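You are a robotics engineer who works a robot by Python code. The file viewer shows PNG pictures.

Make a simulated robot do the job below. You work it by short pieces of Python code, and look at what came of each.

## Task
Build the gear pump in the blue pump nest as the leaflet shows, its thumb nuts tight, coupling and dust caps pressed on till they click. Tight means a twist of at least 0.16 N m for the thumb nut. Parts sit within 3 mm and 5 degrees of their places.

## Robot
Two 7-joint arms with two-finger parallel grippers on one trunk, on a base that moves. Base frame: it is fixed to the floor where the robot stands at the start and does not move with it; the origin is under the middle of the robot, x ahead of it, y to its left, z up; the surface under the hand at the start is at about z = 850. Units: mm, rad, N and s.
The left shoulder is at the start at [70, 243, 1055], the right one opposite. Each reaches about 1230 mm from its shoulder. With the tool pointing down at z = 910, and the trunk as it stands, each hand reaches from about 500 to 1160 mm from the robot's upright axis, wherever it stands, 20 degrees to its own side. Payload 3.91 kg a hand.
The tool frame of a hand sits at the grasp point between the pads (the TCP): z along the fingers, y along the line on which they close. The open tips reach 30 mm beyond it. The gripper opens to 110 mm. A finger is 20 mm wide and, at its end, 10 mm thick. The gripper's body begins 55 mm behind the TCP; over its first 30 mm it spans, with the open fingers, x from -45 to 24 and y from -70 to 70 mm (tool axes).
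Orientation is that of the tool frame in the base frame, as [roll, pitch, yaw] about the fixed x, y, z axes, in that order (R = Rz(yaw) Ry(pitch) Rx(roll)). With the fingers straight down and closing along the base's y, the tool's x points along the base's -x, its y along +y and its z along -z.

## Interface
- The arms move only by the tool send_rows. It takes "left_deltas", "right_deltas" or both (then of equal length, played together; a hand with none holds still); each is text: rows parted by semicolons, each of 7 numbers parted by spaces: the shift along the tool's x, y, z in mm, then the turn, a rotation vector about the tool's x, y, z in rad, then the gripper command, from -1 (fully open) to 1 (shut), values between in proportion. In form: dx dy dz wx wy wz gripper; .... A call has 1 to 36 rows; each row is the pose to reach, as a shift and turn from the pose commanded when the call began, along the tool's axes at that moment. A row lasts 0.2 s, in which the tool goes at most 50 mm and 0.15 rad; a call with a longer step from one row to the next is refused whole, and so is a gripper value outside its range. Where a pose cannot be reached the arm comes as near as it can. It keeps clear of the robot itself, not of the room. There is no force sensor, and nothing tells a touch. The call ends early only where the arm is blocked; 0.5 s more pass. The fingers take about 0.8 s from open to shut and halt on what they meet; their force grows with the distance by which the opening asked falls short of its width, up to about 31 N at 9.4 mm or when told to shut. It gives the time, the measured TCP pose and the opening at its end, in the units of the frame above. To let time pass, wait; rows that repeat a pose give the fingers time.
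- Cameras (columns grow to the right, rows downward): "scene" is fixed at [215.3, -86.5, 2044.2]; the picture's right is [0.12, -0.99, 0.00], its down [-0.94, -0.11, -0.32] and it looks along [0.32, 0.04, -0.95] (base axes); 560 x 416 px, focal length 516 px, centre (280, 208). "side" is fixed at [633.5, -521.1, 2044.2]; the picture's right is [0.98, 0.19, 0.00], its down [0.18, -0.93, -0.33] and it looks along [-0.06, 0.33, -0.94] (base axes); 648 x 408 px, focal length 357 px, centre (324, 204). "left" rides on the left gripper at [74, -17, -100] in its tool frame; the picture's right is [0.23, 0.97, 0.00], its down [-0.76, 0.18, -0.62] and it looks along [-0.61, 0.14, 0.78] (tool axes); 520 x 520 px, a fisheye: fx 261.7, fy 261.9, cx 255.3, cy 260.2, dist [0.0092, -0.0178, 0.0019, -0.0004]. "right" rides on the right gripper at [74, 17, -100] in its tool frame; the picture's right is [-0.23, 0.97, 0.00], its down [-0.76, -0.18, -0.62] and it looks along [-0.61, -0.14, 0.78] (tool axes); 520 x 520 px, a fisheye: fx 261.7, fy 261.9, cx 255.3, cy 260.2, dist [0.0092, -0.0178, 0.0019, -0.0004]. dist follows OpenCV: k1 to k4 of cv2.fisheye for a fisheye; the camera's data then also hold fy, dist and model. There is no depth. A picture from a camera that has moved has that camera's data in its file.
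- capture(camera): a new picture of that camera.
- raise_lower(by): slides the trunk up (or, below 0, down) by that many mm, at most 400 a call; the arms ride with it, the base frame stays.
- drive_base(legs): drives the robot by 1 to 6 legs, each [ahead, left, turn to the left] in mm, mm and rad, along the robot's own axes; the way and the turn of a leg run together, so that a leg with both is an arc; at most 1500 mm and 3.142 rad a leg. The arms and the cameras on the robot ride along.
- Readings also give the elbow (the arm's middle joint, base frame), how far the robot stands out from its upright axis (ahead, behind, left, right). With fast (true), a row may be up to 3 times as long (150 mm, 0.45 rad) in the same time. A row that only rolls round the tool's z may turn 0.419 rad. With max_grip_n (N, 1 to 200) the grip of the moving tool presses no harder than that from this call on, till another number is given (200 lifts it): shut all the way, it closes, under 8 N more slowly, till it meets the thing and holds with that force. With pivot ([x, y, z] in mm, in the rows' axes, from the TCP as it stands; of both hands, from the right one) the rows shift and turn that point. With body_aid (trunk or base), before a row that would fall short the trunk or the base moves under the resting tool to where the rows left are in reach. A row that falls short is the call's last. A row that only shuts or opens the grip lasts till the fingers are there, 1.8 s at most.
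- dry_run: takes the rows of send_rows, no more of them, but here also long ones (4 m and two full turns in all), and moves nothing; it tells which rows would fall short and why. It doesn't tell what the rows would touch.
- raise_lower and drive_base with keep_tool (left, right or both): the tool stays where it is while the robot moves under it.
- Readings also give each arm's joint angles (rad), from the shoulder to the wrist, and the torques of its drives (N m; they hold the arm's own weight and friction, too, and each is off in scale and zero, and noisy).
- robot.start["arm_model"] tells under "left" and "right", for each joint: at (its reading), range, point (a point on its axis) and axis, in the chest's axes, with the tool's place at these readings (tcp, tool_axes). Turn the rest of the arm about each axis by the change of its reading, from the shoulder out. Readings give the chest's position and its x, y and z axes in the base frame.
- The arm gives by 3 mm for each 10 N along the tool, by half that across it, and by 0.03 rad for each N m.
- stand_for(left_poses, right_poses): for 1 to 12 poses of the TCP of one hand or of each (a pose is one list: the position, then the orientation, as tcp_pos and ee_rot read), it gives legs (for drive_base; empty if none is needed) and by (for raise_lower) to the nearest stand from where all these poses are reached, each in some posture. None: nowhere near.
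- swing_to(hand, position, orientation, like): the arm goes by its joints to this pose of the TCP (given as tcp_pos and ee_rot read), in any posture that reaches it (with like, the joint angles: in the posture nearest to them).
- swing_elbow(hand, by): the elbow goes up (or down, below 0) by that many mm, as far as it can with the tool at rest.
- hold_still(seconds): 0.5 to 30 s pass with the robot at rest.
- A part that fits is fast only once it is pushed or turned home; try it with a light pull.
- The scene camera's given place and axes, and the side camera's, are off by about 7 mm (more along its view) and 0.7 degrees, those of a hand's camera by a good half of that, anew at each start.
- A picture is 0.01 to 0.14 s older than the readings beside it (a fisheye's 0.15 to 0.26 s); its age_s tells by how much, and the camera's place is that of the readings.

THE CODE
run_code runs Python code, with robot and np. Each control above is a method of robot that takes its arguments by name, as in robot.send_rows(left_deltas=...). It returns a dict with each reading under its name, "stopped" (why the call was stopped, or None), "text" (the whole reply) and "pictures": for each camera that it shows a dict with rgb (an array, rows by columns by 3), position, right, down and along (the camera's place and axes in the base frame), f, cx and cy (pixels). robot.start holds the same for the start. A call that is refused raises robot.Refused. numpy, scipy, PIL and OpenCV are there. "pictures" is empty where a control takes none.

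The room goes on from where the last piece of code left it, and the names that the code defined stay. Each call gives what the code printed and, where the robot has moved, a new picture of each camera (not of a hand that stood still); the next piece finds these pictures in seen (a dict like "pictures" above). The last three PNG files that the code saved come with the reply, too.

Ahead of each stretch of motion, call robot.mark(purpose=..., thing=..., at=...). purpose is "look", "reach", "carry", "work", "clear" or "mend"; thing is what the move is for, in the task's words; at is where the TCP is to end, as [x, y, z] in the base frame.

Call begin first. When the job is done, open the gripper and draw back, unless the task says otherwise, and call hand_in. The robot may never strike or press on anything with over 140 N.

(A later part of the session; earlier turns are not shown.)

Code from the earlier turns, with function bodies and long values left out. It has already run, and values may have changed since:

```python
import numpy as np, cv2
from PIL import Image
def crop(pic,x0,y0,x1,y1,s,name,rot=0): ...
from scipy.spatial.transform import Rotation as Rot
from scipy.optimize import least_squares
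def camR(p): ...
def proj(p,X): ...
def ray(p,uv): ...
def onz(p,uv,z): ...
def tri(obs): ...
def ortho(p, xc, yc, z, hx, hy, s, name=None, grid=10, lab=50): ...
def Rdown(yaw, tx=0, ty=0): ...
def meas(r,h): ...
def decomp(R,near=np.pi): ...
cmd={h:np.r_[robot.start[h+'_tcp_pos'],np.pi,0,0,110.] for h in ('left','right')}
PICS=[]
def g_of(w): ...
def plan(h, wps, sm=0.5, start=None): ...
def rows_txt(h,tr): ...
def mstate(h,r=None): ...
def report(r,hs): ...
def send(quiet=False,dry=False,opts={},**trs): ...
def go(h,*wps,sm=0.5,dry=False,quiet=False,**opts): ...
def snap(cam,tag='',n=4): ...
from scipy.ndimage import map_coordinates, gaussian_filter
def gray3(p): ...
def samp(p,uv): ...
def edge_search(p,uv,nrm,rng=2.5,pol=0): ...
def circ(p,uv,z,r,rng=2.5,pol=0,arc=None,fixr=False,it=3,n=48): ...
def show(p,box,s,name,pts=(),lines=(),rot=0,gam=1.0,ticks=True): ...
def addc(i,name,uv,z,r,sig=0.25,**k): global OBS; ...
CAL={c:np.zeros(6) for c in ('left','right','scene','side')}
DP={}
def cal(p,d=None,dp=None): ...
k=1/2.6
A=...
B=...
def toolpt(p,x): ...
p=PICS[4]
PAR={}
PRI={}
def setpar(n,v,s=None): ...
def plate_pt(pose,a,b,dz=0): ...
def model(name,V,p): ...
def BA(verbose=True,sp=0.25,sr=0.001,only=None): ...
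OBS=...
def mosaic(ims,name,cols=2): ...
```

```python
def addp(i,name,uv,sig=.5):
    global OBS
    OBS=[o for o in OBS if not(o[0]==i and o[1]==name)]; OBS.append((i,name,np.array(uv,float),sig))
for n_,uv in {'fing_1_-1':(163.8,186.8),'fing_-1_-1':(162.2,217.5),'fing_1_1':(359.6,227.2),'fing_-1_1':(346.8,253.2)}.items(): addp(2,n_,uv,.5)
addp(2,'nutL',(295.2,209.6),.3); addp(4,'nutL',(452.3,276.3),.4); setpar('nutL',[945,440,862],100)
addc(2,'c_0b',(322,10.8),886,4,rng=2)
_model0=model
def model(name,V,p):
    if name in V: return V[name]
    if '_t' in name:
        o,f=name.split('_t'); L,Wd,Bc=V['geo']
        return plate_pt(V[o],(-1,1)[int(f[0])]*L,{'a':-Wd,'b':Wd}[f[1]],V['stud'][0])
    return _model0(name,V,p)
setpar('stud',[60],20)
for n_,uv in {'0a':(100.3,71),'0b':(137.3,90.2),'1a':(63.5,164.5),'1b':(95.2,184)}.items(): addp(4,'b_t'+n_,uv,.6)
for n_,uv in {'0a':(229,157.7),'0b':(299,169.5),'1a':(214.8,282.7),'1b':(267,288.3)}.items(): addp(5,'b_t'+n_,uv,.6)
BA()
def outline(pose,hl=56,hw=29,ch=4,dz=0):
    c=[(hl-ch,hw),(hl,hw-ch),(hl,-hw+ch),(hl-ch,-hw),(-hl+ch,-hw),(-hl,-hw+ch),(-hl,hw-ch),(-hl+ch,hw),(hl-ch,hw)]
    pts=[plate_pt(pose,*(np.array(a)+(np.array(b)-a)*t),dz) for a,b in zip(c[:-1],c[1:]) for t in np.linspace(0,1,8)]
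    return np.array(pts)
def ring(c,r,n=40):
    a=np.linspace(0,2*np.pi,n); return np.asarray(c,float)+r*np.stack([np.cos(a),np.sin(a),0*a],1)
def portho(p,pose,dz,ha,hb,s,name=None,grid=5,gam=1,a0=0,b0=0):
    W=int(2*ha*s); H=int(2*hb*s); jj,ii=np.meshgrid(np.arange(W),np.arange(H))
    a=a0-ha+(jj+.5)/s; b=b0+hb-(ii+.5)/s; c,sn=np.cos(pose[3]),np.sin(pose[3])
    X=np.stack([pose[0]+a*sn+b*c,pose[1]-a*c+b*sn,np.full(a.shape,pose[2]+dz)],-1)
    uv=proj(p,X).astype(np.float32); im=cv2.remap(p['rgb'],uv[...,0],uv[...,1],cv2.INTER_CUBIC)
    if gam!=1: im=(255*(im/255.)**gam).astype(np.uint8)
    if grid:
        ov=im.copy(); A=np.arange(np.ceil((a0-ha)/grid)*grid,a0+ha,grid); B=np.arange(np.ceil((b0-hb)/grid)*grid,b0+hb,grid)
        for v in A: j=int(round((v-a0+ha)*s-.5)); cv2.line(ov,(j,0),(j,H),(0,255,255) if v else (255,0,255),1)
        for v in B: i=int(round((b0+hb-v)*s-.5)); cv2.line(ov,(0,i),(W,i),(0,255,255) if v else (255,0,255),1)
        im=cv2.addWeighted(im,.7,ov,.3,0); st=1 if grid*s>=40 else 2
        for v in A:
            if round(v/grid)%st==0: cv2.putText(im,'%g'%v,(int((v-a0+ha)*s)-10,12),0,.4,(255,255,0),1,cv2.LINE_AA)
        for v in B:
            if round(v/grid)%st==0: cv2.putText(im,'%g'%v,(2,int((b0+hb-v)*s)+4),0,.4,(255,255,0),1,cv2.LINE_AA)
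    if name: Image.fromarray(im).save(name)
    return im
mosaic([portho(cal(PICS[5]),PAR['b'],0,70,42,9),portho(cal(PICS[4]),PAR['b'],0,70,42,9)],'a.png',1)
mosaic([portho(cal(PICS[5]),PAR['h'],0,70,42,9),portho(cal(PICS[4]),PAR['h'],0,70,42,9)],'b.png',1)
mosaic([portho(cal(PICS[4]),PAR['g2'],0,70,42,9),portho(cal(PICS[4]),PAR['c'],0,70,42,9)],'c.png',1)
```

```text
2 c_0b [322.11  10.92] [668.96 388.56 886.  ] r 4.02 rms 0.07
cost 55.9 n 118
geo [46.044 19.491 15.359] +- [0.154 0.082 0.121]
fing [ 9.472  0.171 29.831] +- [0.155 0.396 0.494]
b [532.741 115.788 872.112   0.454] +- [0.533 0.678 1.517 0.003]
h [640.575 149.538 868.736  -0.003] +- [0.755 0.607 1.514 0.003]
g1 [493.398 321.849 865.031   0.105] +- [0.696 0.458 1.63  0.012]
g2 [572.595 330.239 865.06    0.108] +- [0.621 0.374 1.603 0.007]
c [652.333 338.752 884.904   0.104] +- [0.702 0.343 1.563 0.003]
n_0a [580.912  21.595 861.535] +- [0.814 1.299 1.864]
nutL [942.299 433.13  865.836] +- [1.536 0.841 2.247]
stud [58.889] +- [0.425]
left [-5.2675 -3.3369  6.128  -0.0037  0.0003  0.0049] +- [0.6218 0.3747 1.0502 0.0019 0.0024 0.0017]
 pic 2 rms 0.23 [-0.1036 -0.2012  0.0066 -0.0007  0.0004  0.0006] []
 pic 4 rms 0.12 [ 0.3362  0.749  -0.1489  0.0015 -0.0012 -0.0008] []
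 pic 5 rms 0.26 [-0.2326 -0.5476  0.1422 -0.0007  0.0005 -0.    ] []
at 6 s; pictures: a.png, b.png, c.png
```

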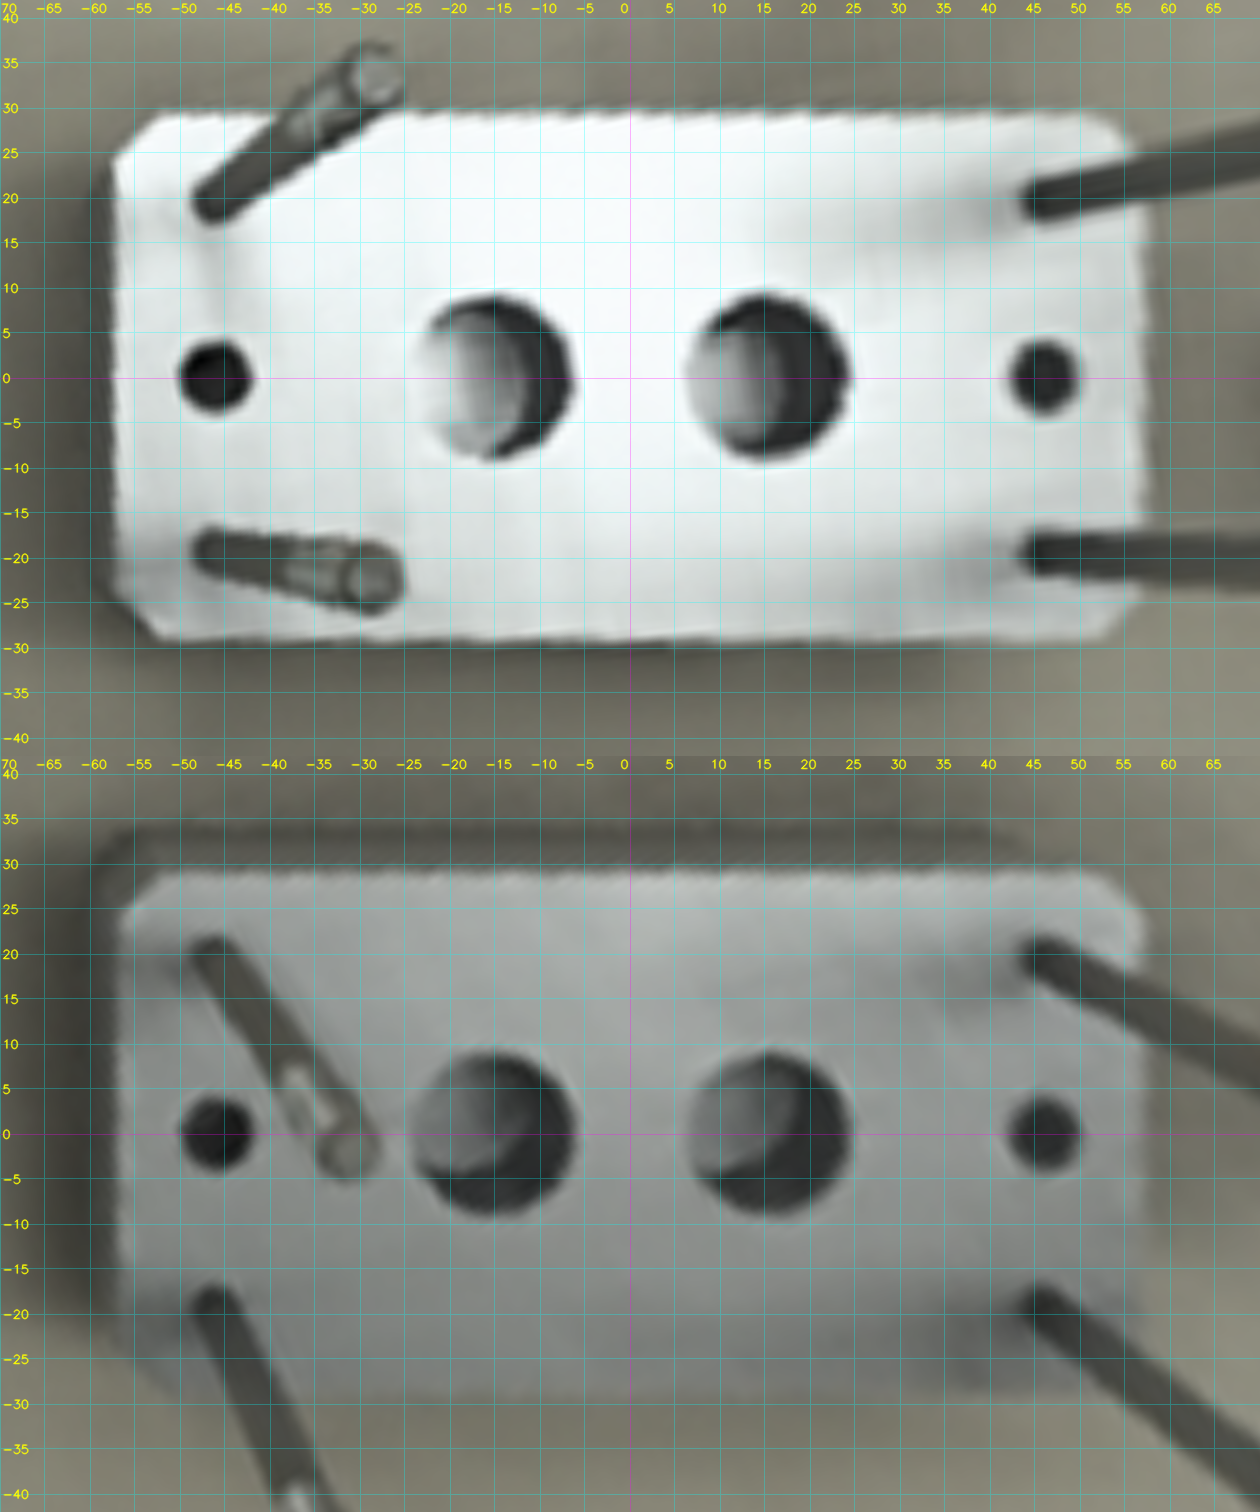

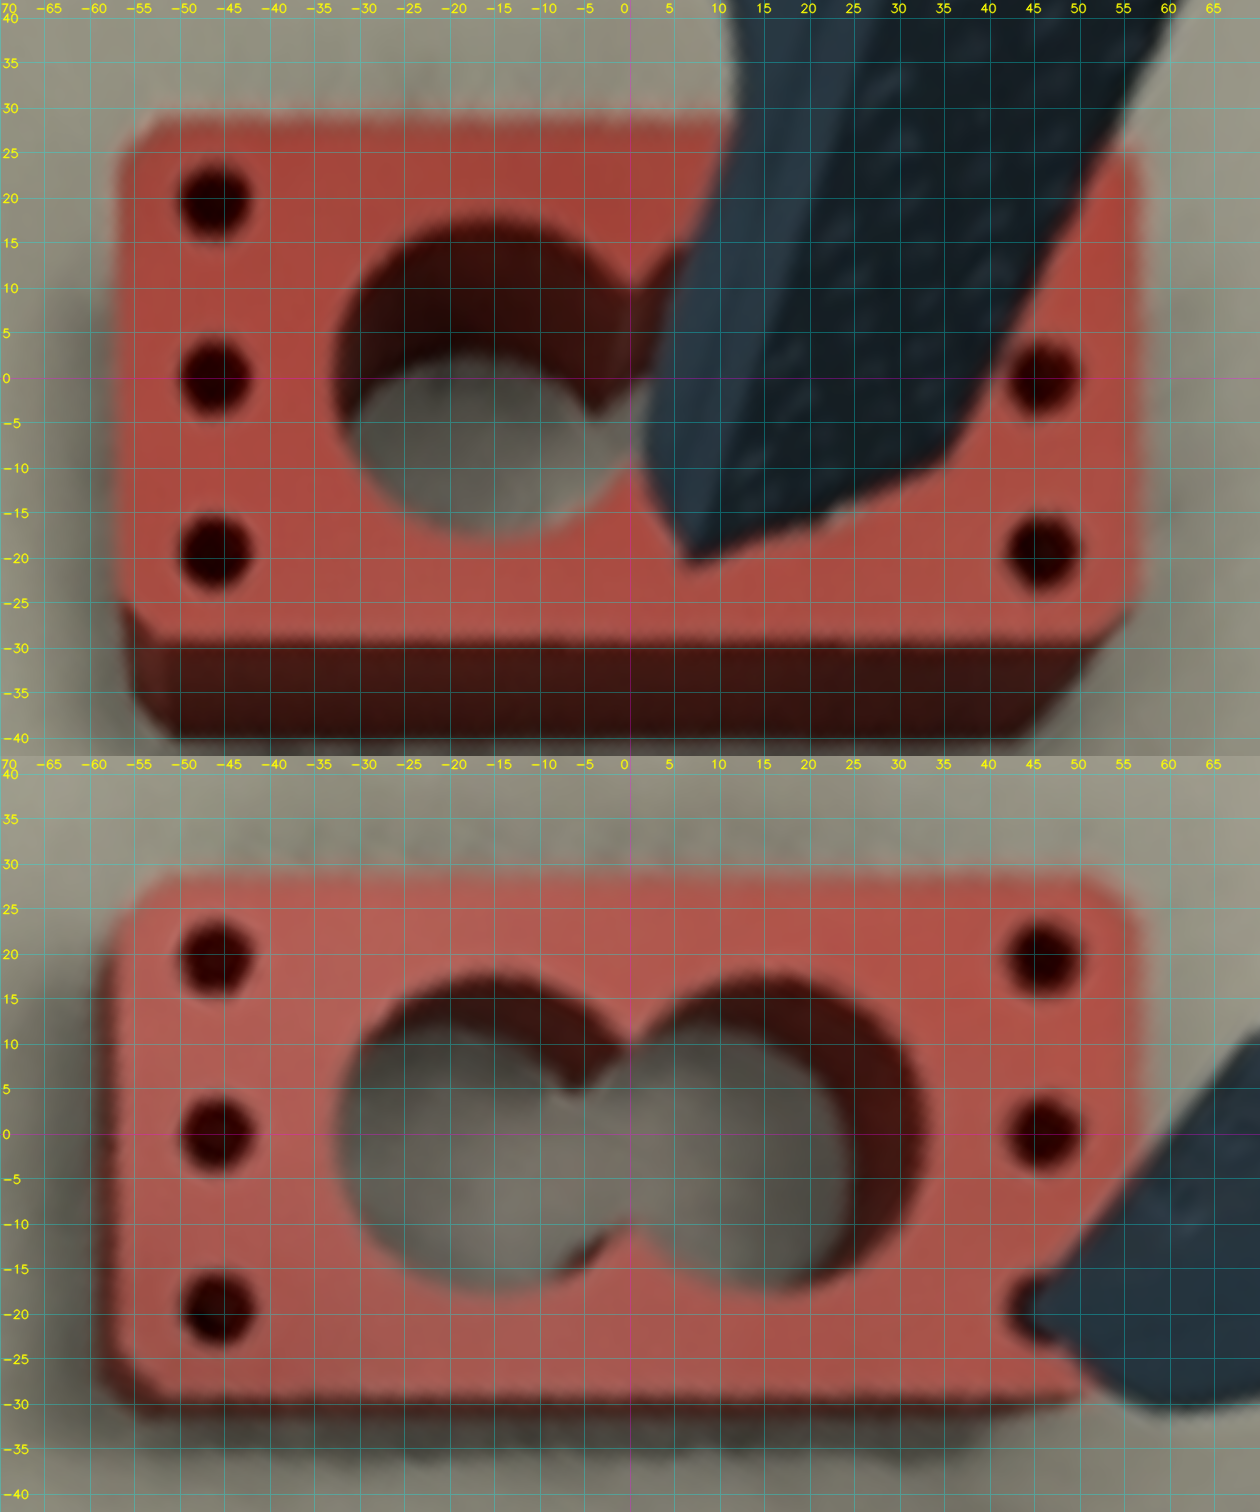

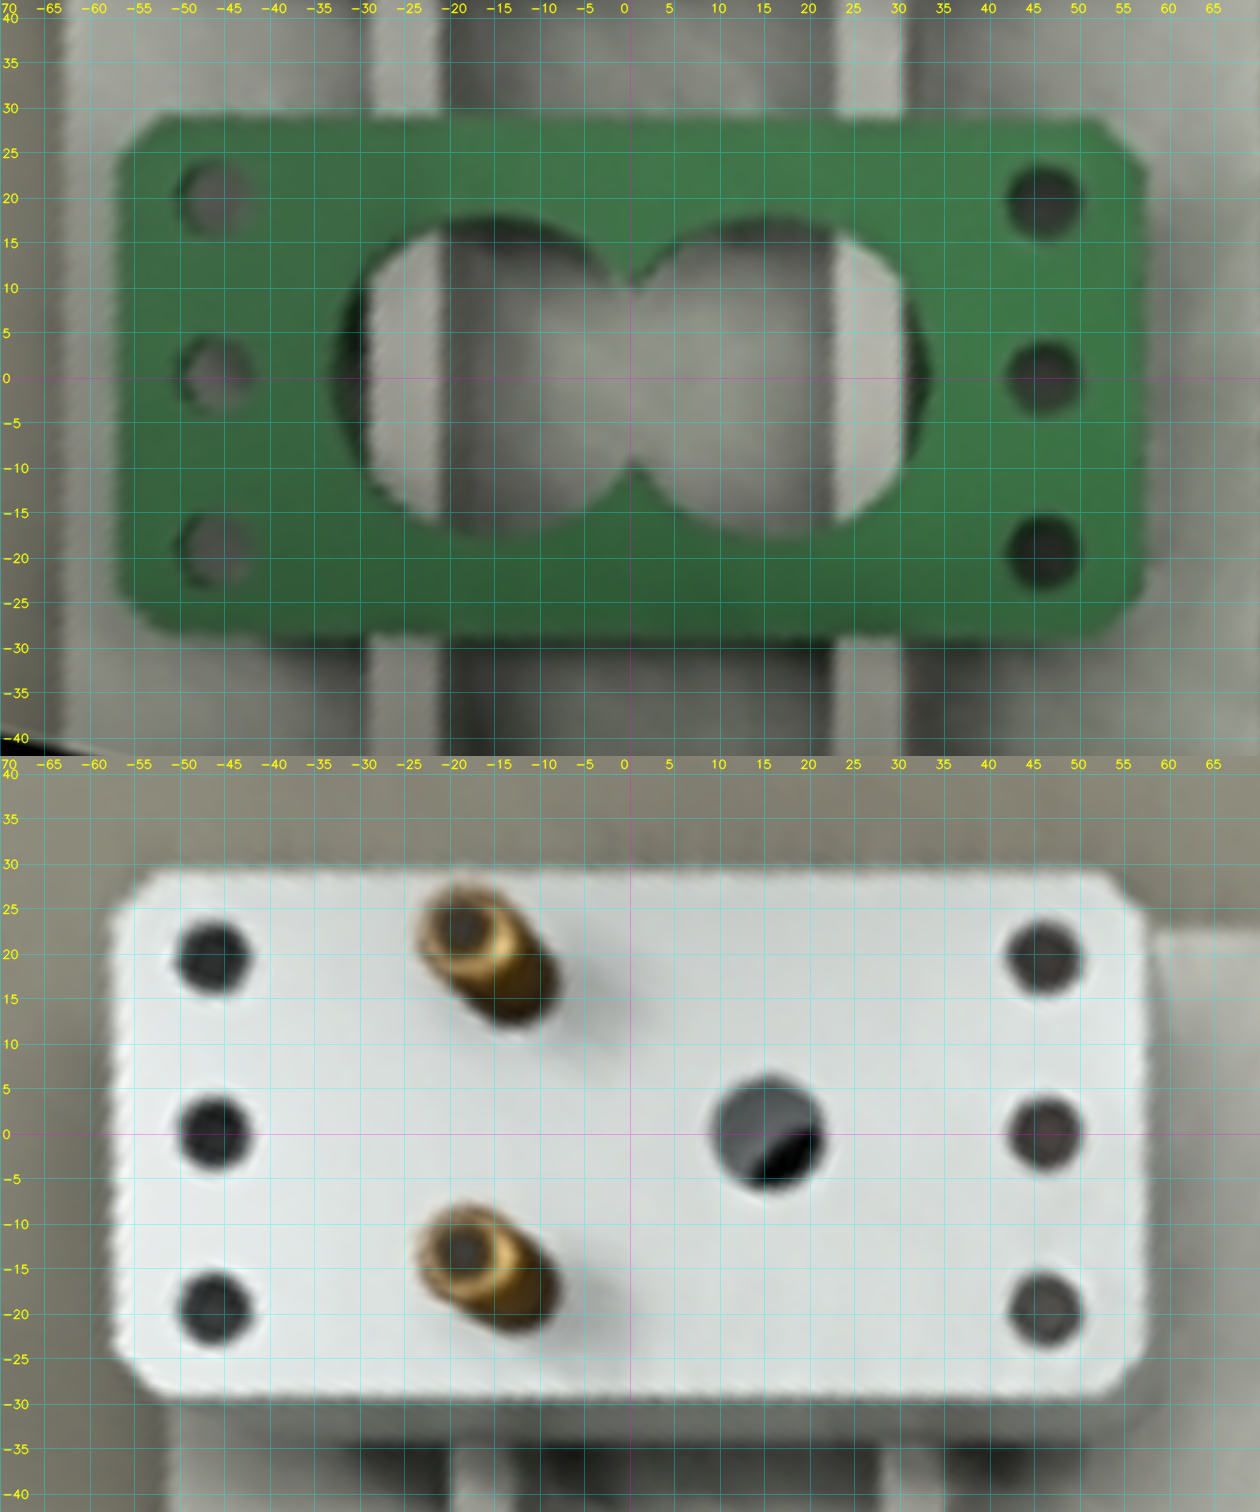

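```python
b=PAR['b']
robot.mark(purpose='reach',thing='base plate',at=[b[0],b[1],887])
go('left',dict(p=[b[0]+1,b[1],925],yaw=np.pi/2+b[3],w=80,v=120),dict(z=887,v=80))
p=snap('left','at base open')
def auto(i,o,names,sig=.25,**k):
    for n_ in names:
        X=model(o+'_'+n_,PAR,PICS[i]); r={'b':9.2,'s':6.4}.get(n_[0],4.0)
        addc(i,o+'_'+n_,X,X[2],r,sig,**k)
q=cal(p)
show(p,(0,0,520,340),2.6,'a.png',lines=[proj(q,outline(PAR[o],57,29,5)) for o in ('b','h','g1','g2')])
```

```text
left t=7.8 meas [531.6 115.7 888.8] [ 2.02   -0.0033  0.0046] w 80.6 | m-c [-2.14 -0.09  1.8 ] [-0.0045 -0.0033  0.0046]
   q [1.571, 0.824, -1.506, 2.354, 1.609, -1.613, 0.412] tau [25.12, -2.31, 17.94, 0.69, 0.05, -0.08, 0.09]
pic 6 left at base open
at 8 s; pictures: scene, left, side, a.png
```

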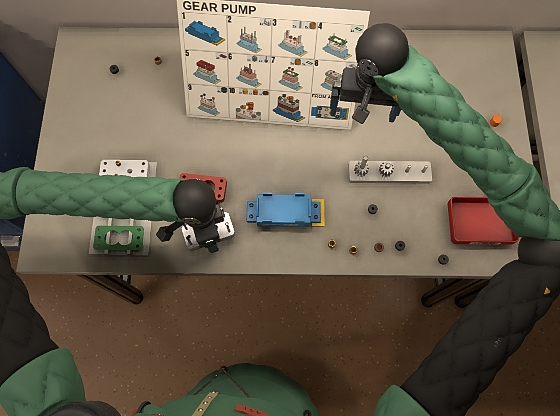

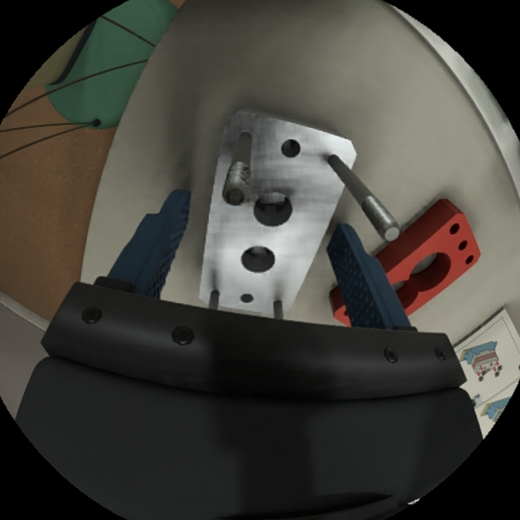

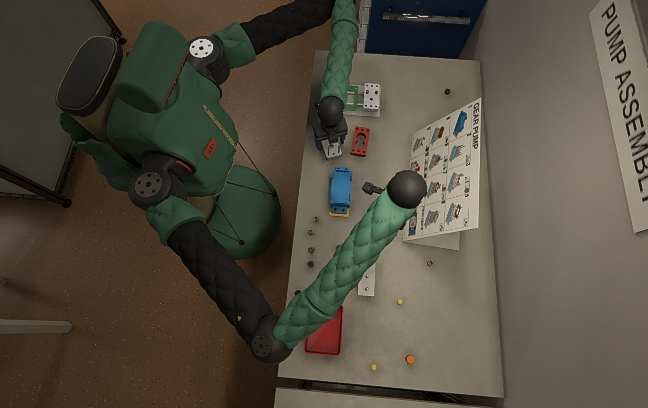

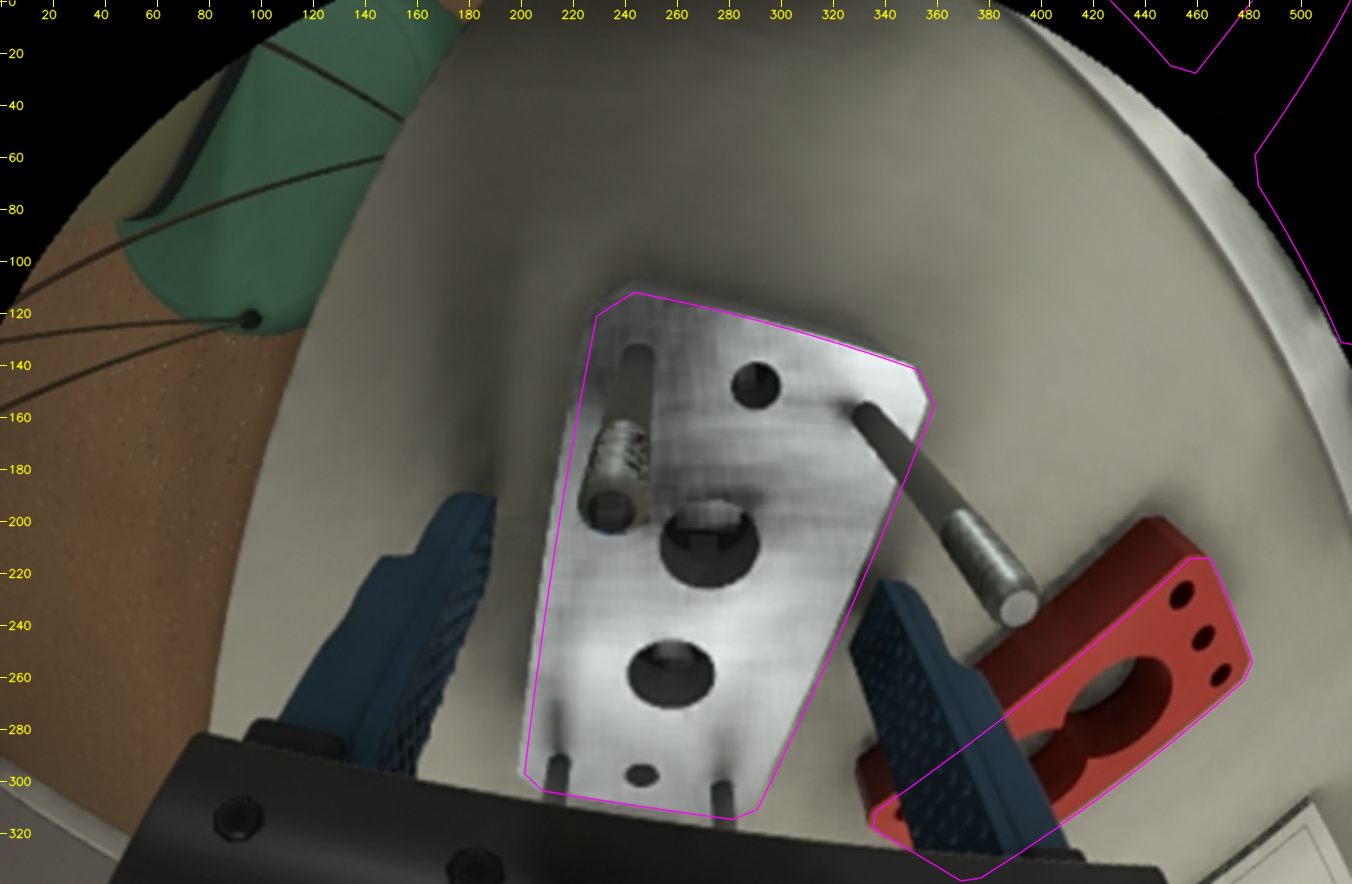

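```python
auto(6,'b',['d0','b0','b1','d1'],rng=4); auto(6,'h',['0a','0d','0b'],rng=3)
c=circ(cal(PICS[6]),(391.3,233.3),931,2.3,rng=3); print(c['uv'],c['r']); addp(6,'b_t0b',c['uv'],.4)
c=circ(cal(PICS[6]),(234.3,196.3),931,2.3,rng=3); print(c['uv'],c['r']); addp(6,'b_t0a',c['uv'],.6)
BA()
BA(sp=.6,sr=.002)
mosaic([show(PICS[6],(160,175,220,235),10,None,gam=.6),show(PICS[6],(315,210,375,270),10,None,gam=.6)],'a.png')
q=cal(PICS[5]); q4=cal(PICS[4])
mosaic([show(PICS[5],(295,155,430,290),5,None,lines=[proj(q,outline(PAR['h'],57,29,5,dz)) for dz in (0,-22)]),show(PICS[4],(55,50,190,185),5,None,gam=.7,lines=[proj(q4,outline(PAR['b'],57,29,5,dz)) for dz in (0,-22)])],'b.png')
```

```text
6 b_d0 [290.34 148.06] [511.02 156.64 872.11] r 4.08 rms 0.03
6 b_b0 [272.44 209.58] [524.53 129.06 872.11] r 9.15 rms 0.06
6 b_b1 [257.7  259.46] [537.98 101.39 872.11] r 9.07 rms 0.05
6 b_d1 [246.5  297.91] [551.55  73.75 872.11] r 4.01 rms 0.07
6 h_0a [454.15 228.46] [619.7  195.14 868.74] r 4.02 rms 0.05
6 h_0d [462.45 245.04] [639.27 195.13 868.74] r 4.01 rms 0.06
6 h_0b [469.13 259.22] [658.71 195.21 868.74] r 3.95 rms 0.07
[391.65739977 233.703763  ] 2.081231705576154
[233.39355065 196.38769561] 2.1984266424120076
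cost 83.4 n 136
geo [46.096 19.536 15.375] +- [0.113 0.069 0.084]
fing [ 9.494  0.24  29.833] +- [0.153 0.373 0.494]
b [531.881 115.655 872.376   0.452] +- [0.446 0.507 1.215 0.002]
h [639.973 149.14  868.462  -0.004] +- [0.589 0.442 1.239 0.002]
g1 [492.954 322.007 865.071   0.102] +- [0.675 0.434 1.385 0.012]
g2 [572.273 330.243 864.85    0.105] +- [0.56  0.347 1.347 0.007]
c [652.137 338.629 884.464   0.102] +- [0.578 0.317 1.311 0.002]
n_0a [579.898  21.221 861.802] +- [0.691 1.098 1.647]
nutL [943.205 432.781 864.025] +- [1.348 0.813 2.099]
stud [59.713] +- [0.282]
left [-5.1317 -2.7727  5.8064 -0.0005  0.0006  0.0071] +- [0.562  0.2946 0.9876 0.0014 0.0017 0.0015]
 pic 2 rms 0.22 [-0.0526 -0.1916 -0.0102 -0.0007  0.0002  0.0006] []
 pic 4 rms 0.18 [ 0.1818  0.6799 -0.1959  0.0017 -0.0008 -0.0007] []
 pic 5 rms 0.31 [-0.7415 -0.7168  0.3148 -0.0008  0.0011  0.0002] []
 pic 6 rms 0.21 [ 0.6124  0.2287 -0.1088 -0.0001 -0.0006 -0.0005] []
cost 43.0 n 136
geo [46.044 19.527 15.355] +- [0.168 0.088 0.094]
fing [ 9.544  0.54  29.857] +- [0.156 0.408 0.494]
b [531.599 115.951 873.165   0.453] +- [0.587 0.686 1.453 0.002]
h [639.64  149.484 869.279  -0.004] +- [0.787 0.593 1.467 0.003]
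g1 [492.529 322.275 865.686   0.103] +- [0.802 0.6   1.608 0.012]
g2 [571.872 330.507 865.676   0.106] +- [0.717 0.53  1.566 0.007]
c [651.593 338.815 885.56    0.103] +- [0.797 0.529 1.508 0.003]
n_0a [579.65   21.479 862.462] +- [0.844 1.299 1.848]
nutL [942.336 432.925 865.059] +- [1.705 1.118 2.367]
stud [59.551] +- [0.346]
left [-4.7339 -3.0405  5.11   -0.001   0.0007  0.0063] +- [0.6152 0.3766 1.0782 0.0018 0.0021 0.002 ]
 pic 2 rms 0.20 [-0.196  -0.138   0.0364 -0.0003  0.0006  0.0005] []
 pic 4 rms 0.16 [ 0.2406  0.9298 -0.2135  0.0011 -0.0007 -0.0011] []
 pic 5 rms 0.27 [-0.8073 -0.9317  0.4177  0.0001  0.0012  0.0002] []
 pic 6 rms 0.19 [ 0.7632  0.1412 -0.241  -0.0005 -0.0015 -0.0006] []
at 8 s; pictures: a.png, b.png
```

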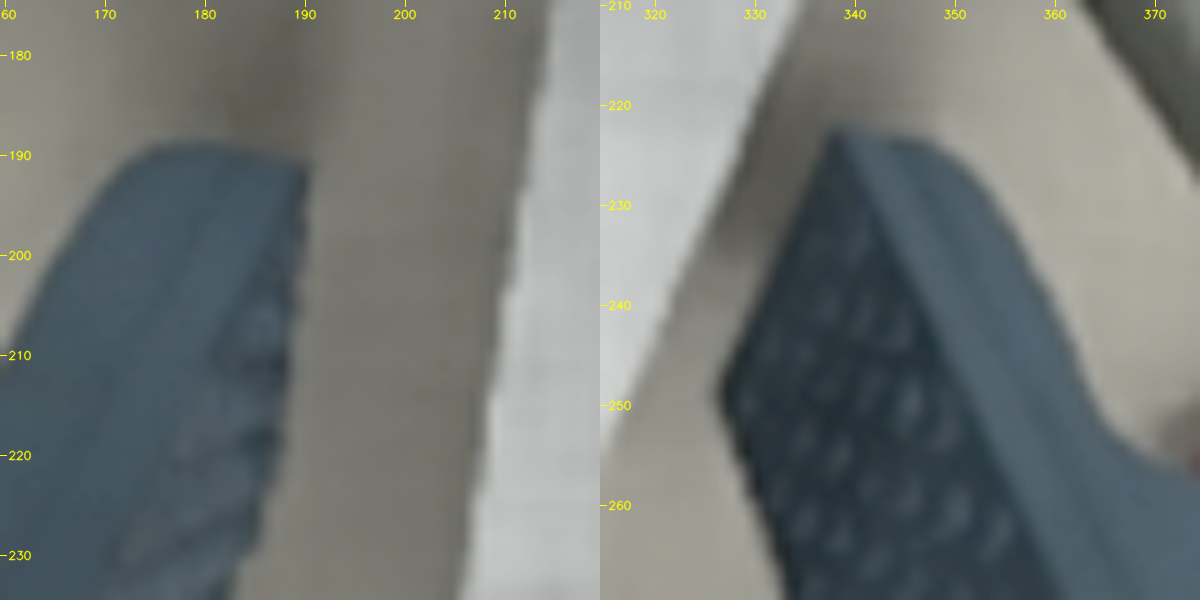

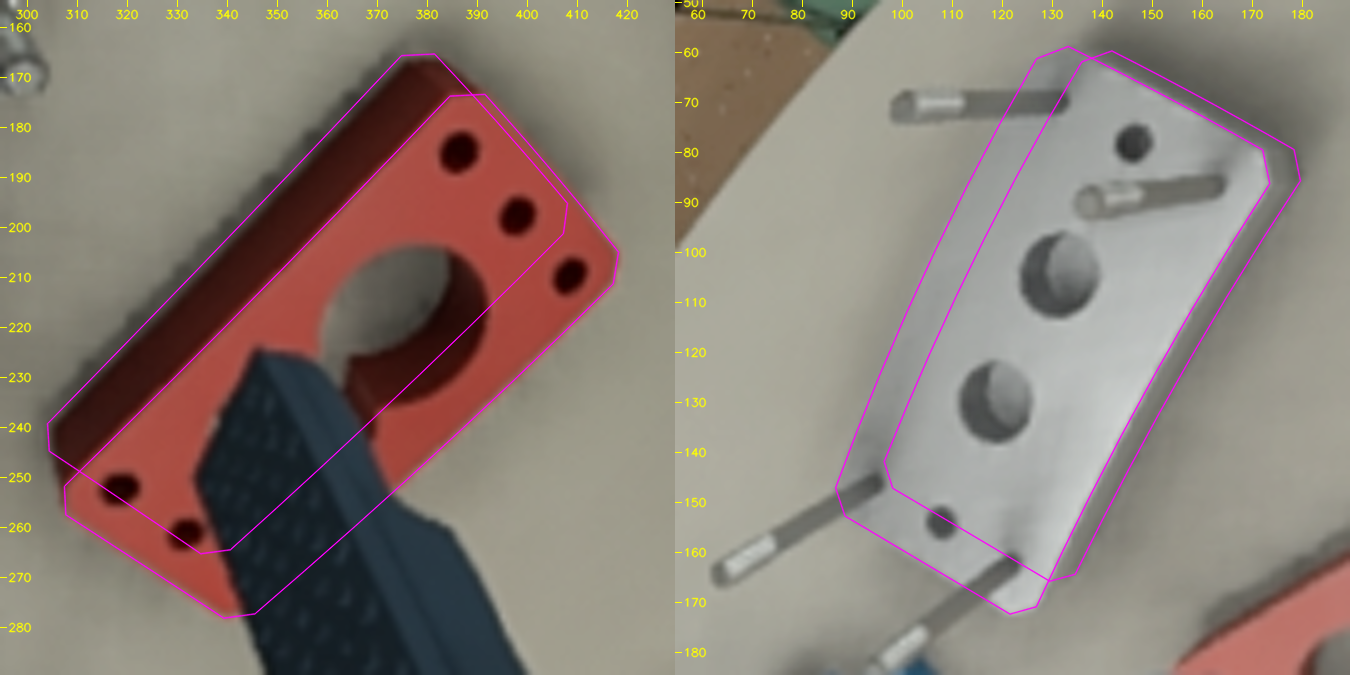

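```python
addp(6,'fing_1_-1',(190.5,190.8)); addp(6,'fing_1_1',(338,222.2)); addp(6,'fing_-1_1',(326.2,248.7))
from scipy.ndimage import gaussian_filter
def blob(p,uv,rad=2.5,sgn=-1,it=4):
    g=gray3(p).sum(2); uv=np.array(uv,float)
    for _ in range(it):
        x0,y0=np.round(uv).astype(int); R=int(rad+2)
        yy,xx=np.mgrid[y0-R:y0+R+1,x0-R:x0+R+1]; v=sgn*g[yy,xx]; d=np.hypot(xx-uv[0],yy-uv[1])
        m=np.clip(rad+.5-d,0,1); lo=np.percentile(v[m>0],45); w=np.maximum(v-lo,0)*m
        uv=np.array([(w*xx).sum(),(w*yy).sum()])/w.sum()
    return uv
names=[o+'_'+f for o in ('h','c') for f in ('0a','0d','0b','1a','1d','1b')]+['g1_1a','g1_1d','g2_1a','g2_1d','c_s']
sc=np.array([[184,176.2],[182.2,183.6]])
ims=[]
for i in (0,1):
    p=PICS[i]; uv=np.array([proj(p,model(n_,PAR,p)) for n_ in names])
    g=gaussian_filter(gray3(p).sum(2),.7); best=min(((map_coordinates(g,[uv[:12,1]+dy,uv[:12,0]+dx],order=1).sum(),dx,dy) for dx in np.arange(-7,7,.25) for dy in np.arange(-7,7,.25)))
    print(best); pts=[]
    for n_,u in zip(names,uv):
        u2=blob(p,u+best[1:],2.2 if i==0 else 1.7); addp(i,n_,u2,.3); pts.append(u2)
    ims.append(show(p,(85,150,340,265) if i==0 else (300,70,390,225),5,None,pts=pts))
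mosaic(ims,'a.png',1)
mosaic([show(PICS[0],(240,185,330,235),13,None),show(PICS[3],(245,0,410,60),7,None)],'b.png',1)
show(PICS[4],(30,175,135,275),11,'c.png')
```

```text
(np.float32(2025.9792), np.float64(-4.5), np.float64(-3.0))
(np.float32(2765.5103), np.float64(0.5), np.float64(-2.0))
at 8 s; pictures: a.png, b.png, c.png
```

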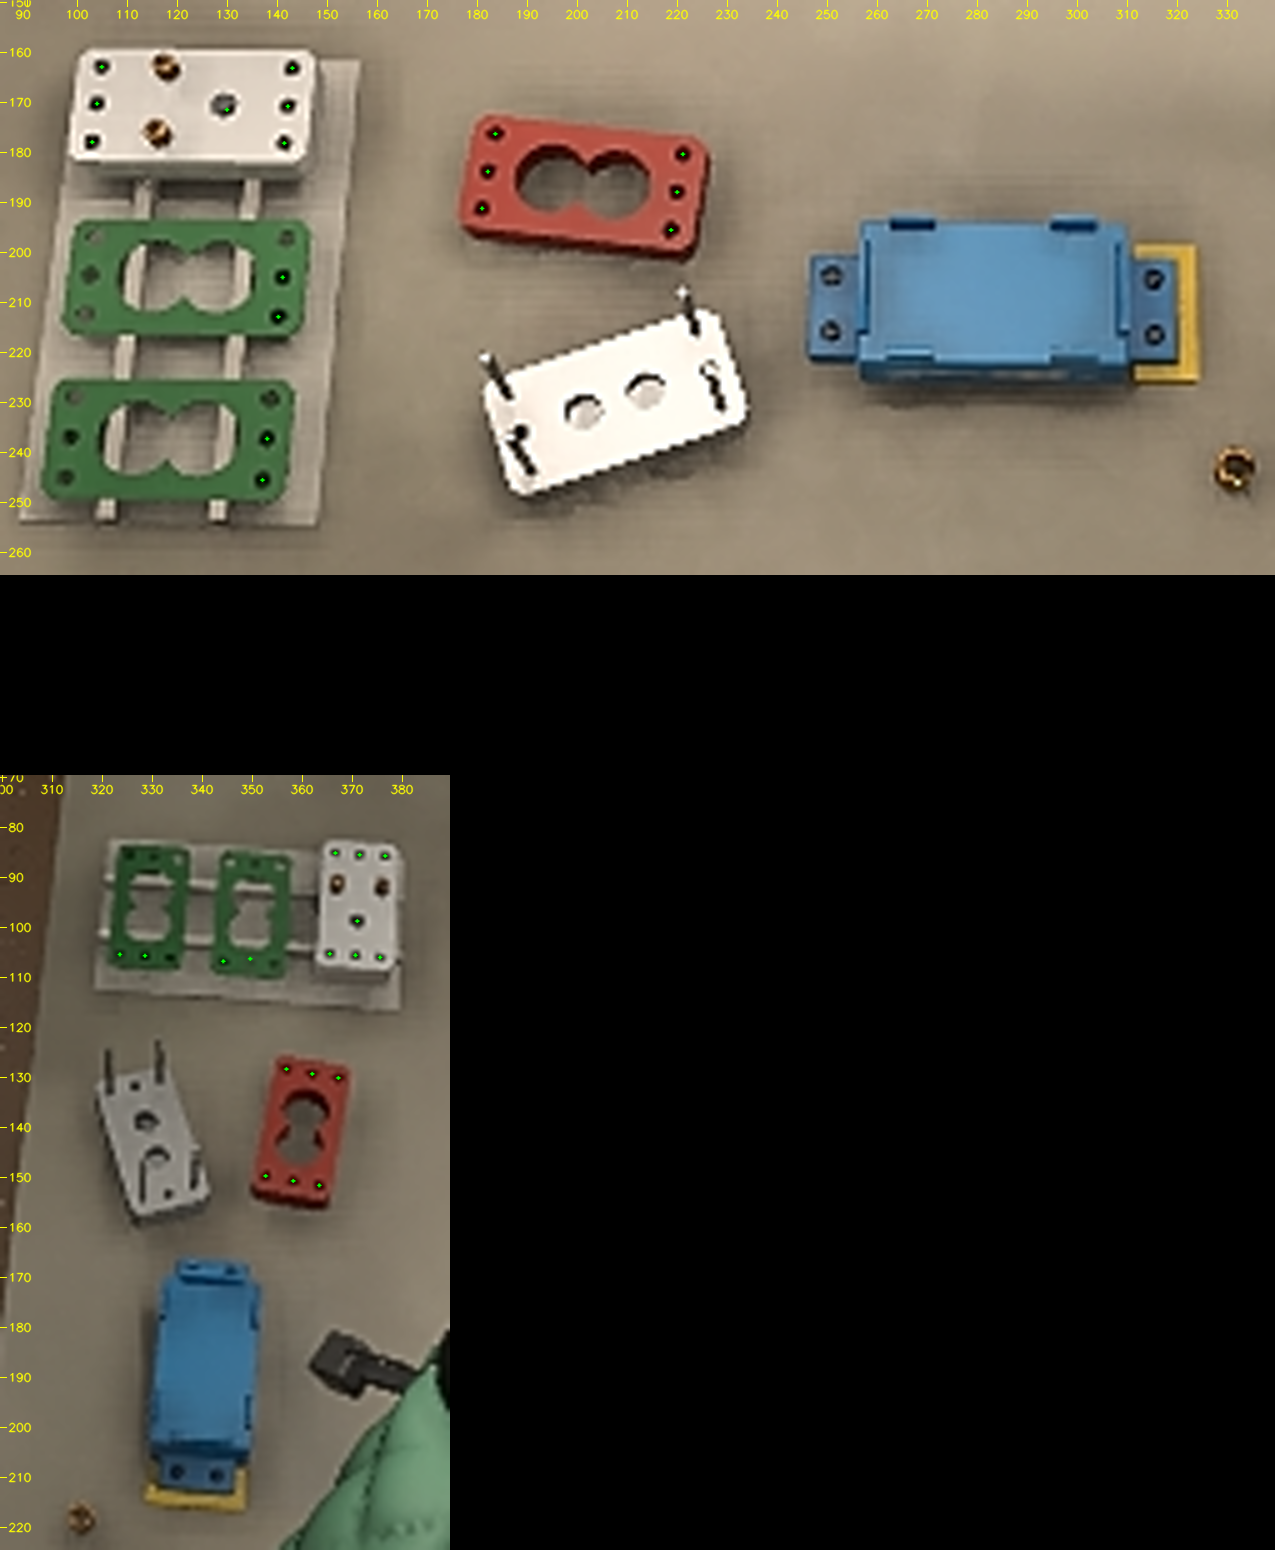

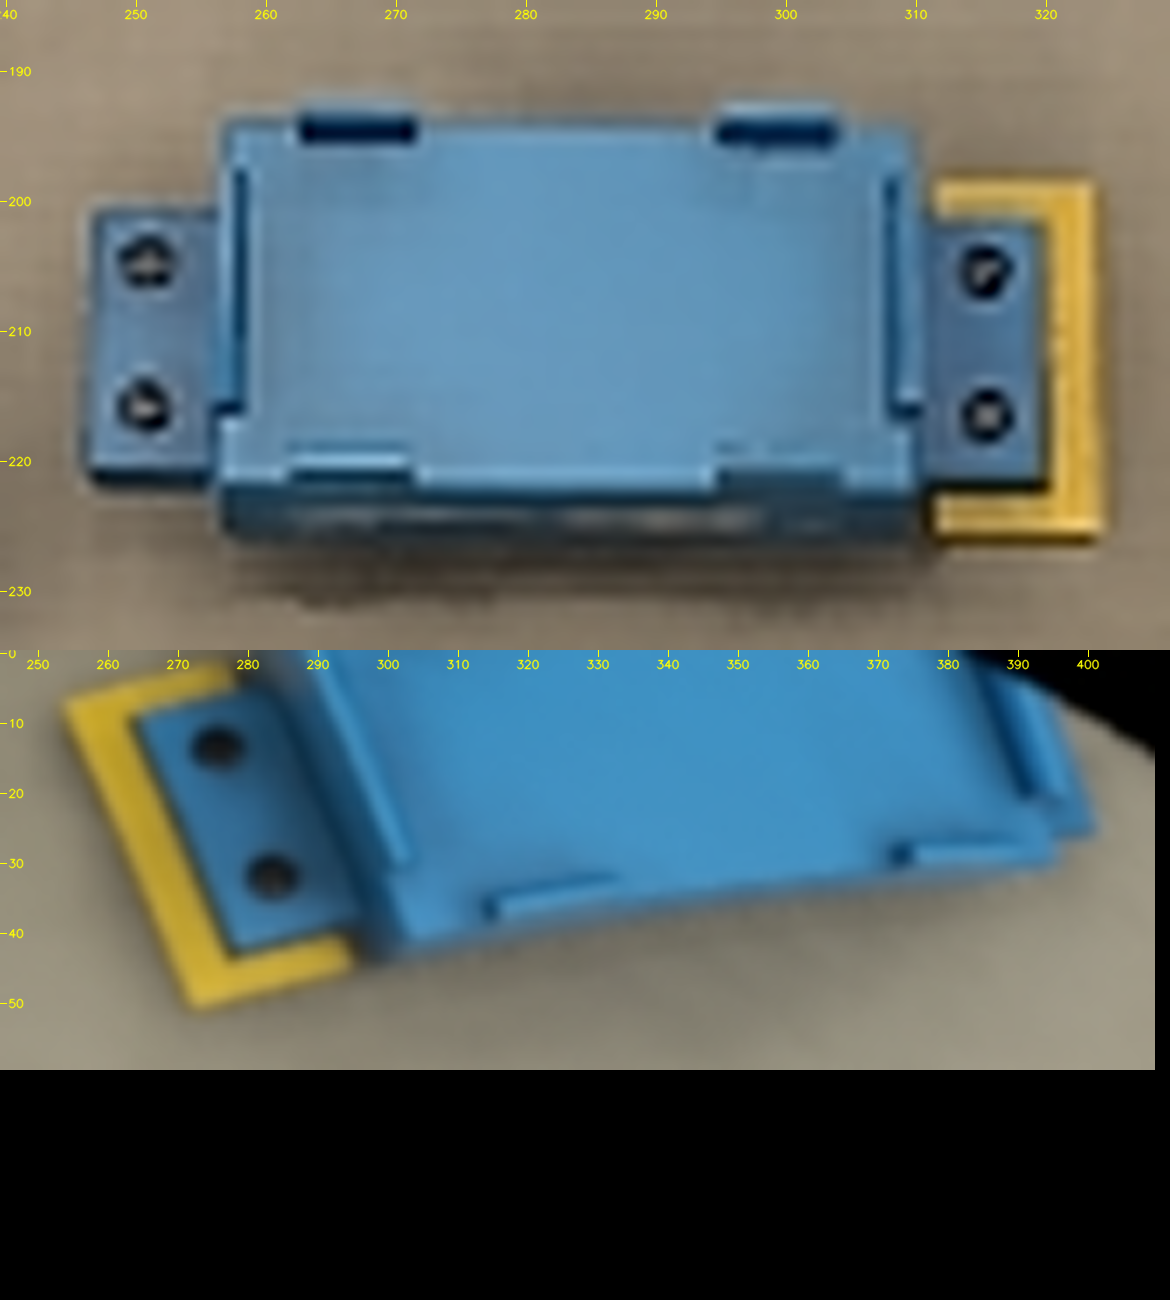

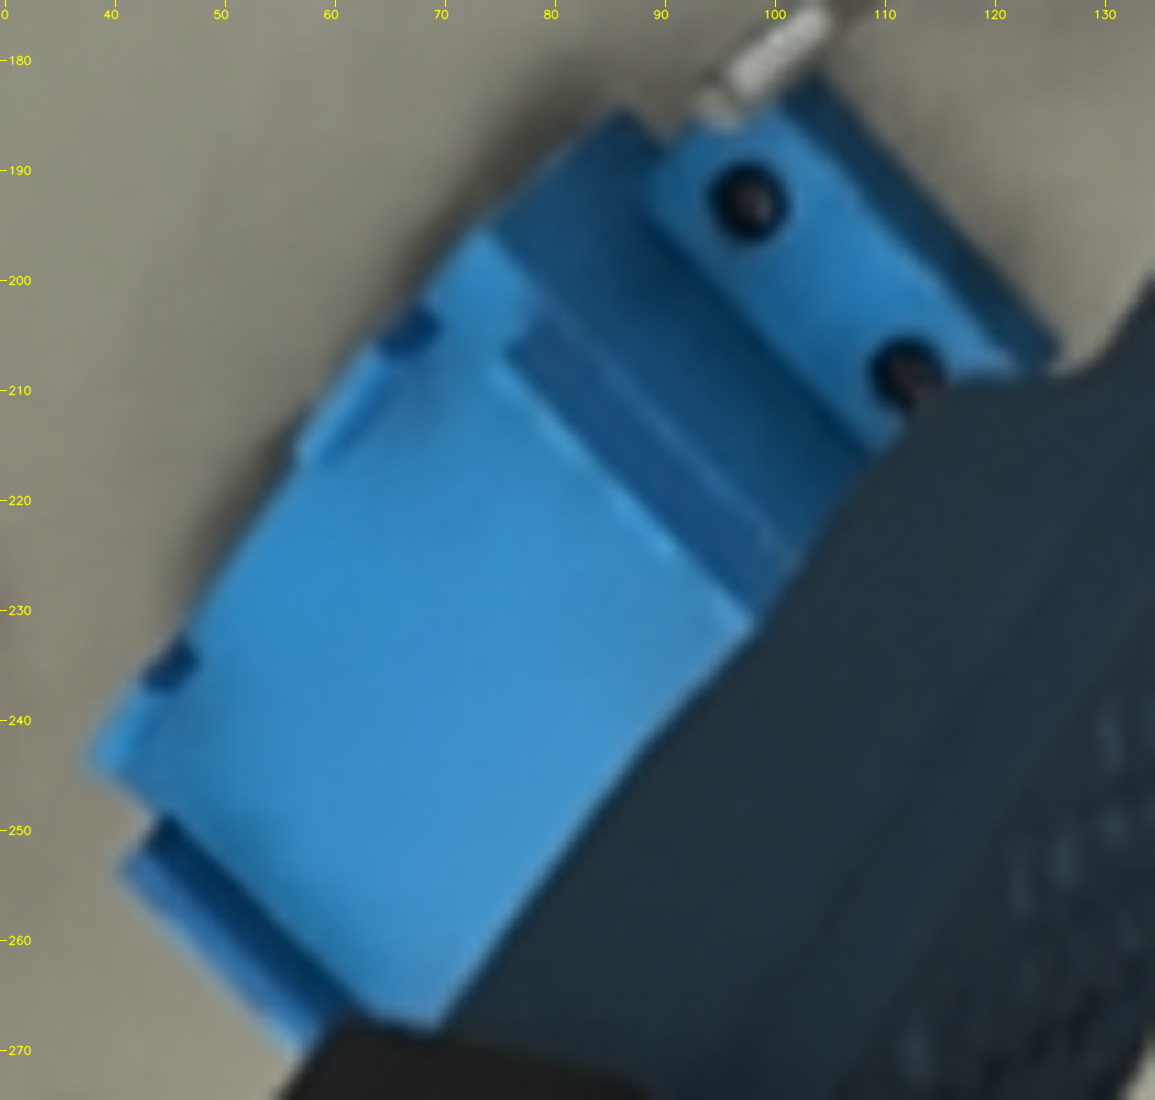

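```python
_model1=model
def model(name,V,p):
    if name.startswith('ns_') or name.startswith('nc_'):
        f=name[3:]; g=V['ngeo']; sa=(-1,1)[int(f[0])]; sb={'a':-1,'b':1}[f[1]]
        return plate_pt(V['n'],sa*g[0],sb*g[1],g[2]) if name[1]=='s' else plate_pt(V['n'],sa*g[3],sb*g[4],0)
    return _model1(name,V,p)
setpar('n',[602,-55,885,.107],100); setpar('ngeo',[76,14,-25,62,34],20)
OBS=[o for o in OBS if o[1]!='n_0a' and not(o[0]==0 and o[1]=='c_s') and not(o[0]==1 and o[1]=='g2_1d')]; del PAR['n_0a']
for i,Dd in {0:{'ns_0b':(250.8,204.7),'ns_0a':(250.6,215.8),'ns_1b':(315.3,205.4),'ns_1a':(315.5,216.5),'nc_0b':(256.8,193.8),'nc_0a':(256.4,221.9),'nc_1b':(310,194.4),'nc_1a':(310.2,222.4)},
 1:{'ns_1a':(335,209),'ns_1b':(343,209.8)},3:{'ns_1a':(275.6,13.3),'ns_1b':(283.5,31.8),'nc_1b':(303,42.3),'nc_0b':(395.5,30)},
 4:{'ns_0a':(97.6,192.7),'ns_0b':(112,208.7),'nc_0a':(73.2,194.8)},5:{'ns_0a':(238.06,280.7),'ns_0b':(260.3,289.3),'nc_0a':(213.8,295.3)}}.items():
    for n_,uv in Dd.items(): addp(i,n_,uv,.3 if n_[1]=='s' else .5)
BA(sp=.6,sr=.002)
mosaic([portho(cal(PICS[i]),PAR['n'],0,95,45,6) for i in (0,4,3)],'a.png',1)
mosaic([show(PICS[3],(40,0,260,200),5,None),],'b.png',1)
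mosaic([show(PICS[3],(130,190,200,270),8,None,gam=.6),show(PICS[3],(330,170,400,250),8,None,gam=.6),show(PICS[3],(40,215,120,290),7,None),show(PICS[3],(215,220,285,290),8,None)],'c.png',2)
```

```text
cost 87.9 n 242
geo [46.066 19.552 15.362] +- [0.136 0.076 0.088]
fing [ 9.626  0.761 29.913] +- [0.138 0.355 0.49 ]
b [531.769 115.98  873.48    0.453] +- [0.541 0.589 1.28  0.002]
h [639.873 149.55  869.621  -0.003] +- [0.677 0.53  1.29  0.003]
g1 [492.604 322.388 865.791   0.103] +- [0.747 0.563 1.435 0.011]
g2 [572.028 330.655 865.858   0.106] +- [0.681 0.506 1.402 0.007]
c [651.778 338.984 885.791   0.103] +- [0.718 0.501 1.358 0.003]
nutL [942.507 433.143 865.576] +- [1.647 1.077 2.304]
stud [59.506] +- [0.327]
n [602.086 -54.036 882.219   0.106] +- [0.815 0.973 1.417 0.004]
ngeo [ 77.206  14.    -19.781  62.699  34.677] +- [0.368 0.15  0.743 0.426 0.361]
left [-4.6444 -2.9317  4.7636 -0.0014  0.      0.0063] +- [0.5721 0.3584 0.9942 0.0018 0.002  0.0018]
right [ 0.35    1.278  -2.521  -0.0038 -0.0003  0.0038] +- [1.9448 1.9761 2.0617 0.005  0.005  0.0046]
scene [ 0.9866 -1.6424 -9.5797 -0.0023  0.0046 -0.0082] +- [4.8578 4.7423 3.7211 0.0038 0.0041 0.0022]
side [-0.205  -3.7984  1.8099 -0.0037  0.0005 -0.0014] +- [4.9686 4.3044 5.8805 0.0042 0.0041 0.0024]
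 pic 0 rms 0.11  []
 pic 1 rms 0.07  []
 pic 2 rms 0.30 [-0.1676 -0.1447  0.0218 -0.0003  0.0005  0.0006] []
 pic 3 rms 0.42 [-0.014   0.0511  0.1008  0.0004  0.     -0.0005] []
 pic 4 rms 0.16 [ 0.2546  0.928  -0.2009  0.0011 -0.0006 -0.0008] []
 pic 5 rms 0.33 [-0.8693 -0.888   0.3983 -0.0002  0.0011  0.0004] []
 pic 6 rms 0.56 [ 0.7888  0.1093 -0.2857 -0.0003 -0.0015 -0.0004] [('fing_1_-1', [1.7, 1.7])]
at 8 s; pictures: a.png, b.png, c.png
```

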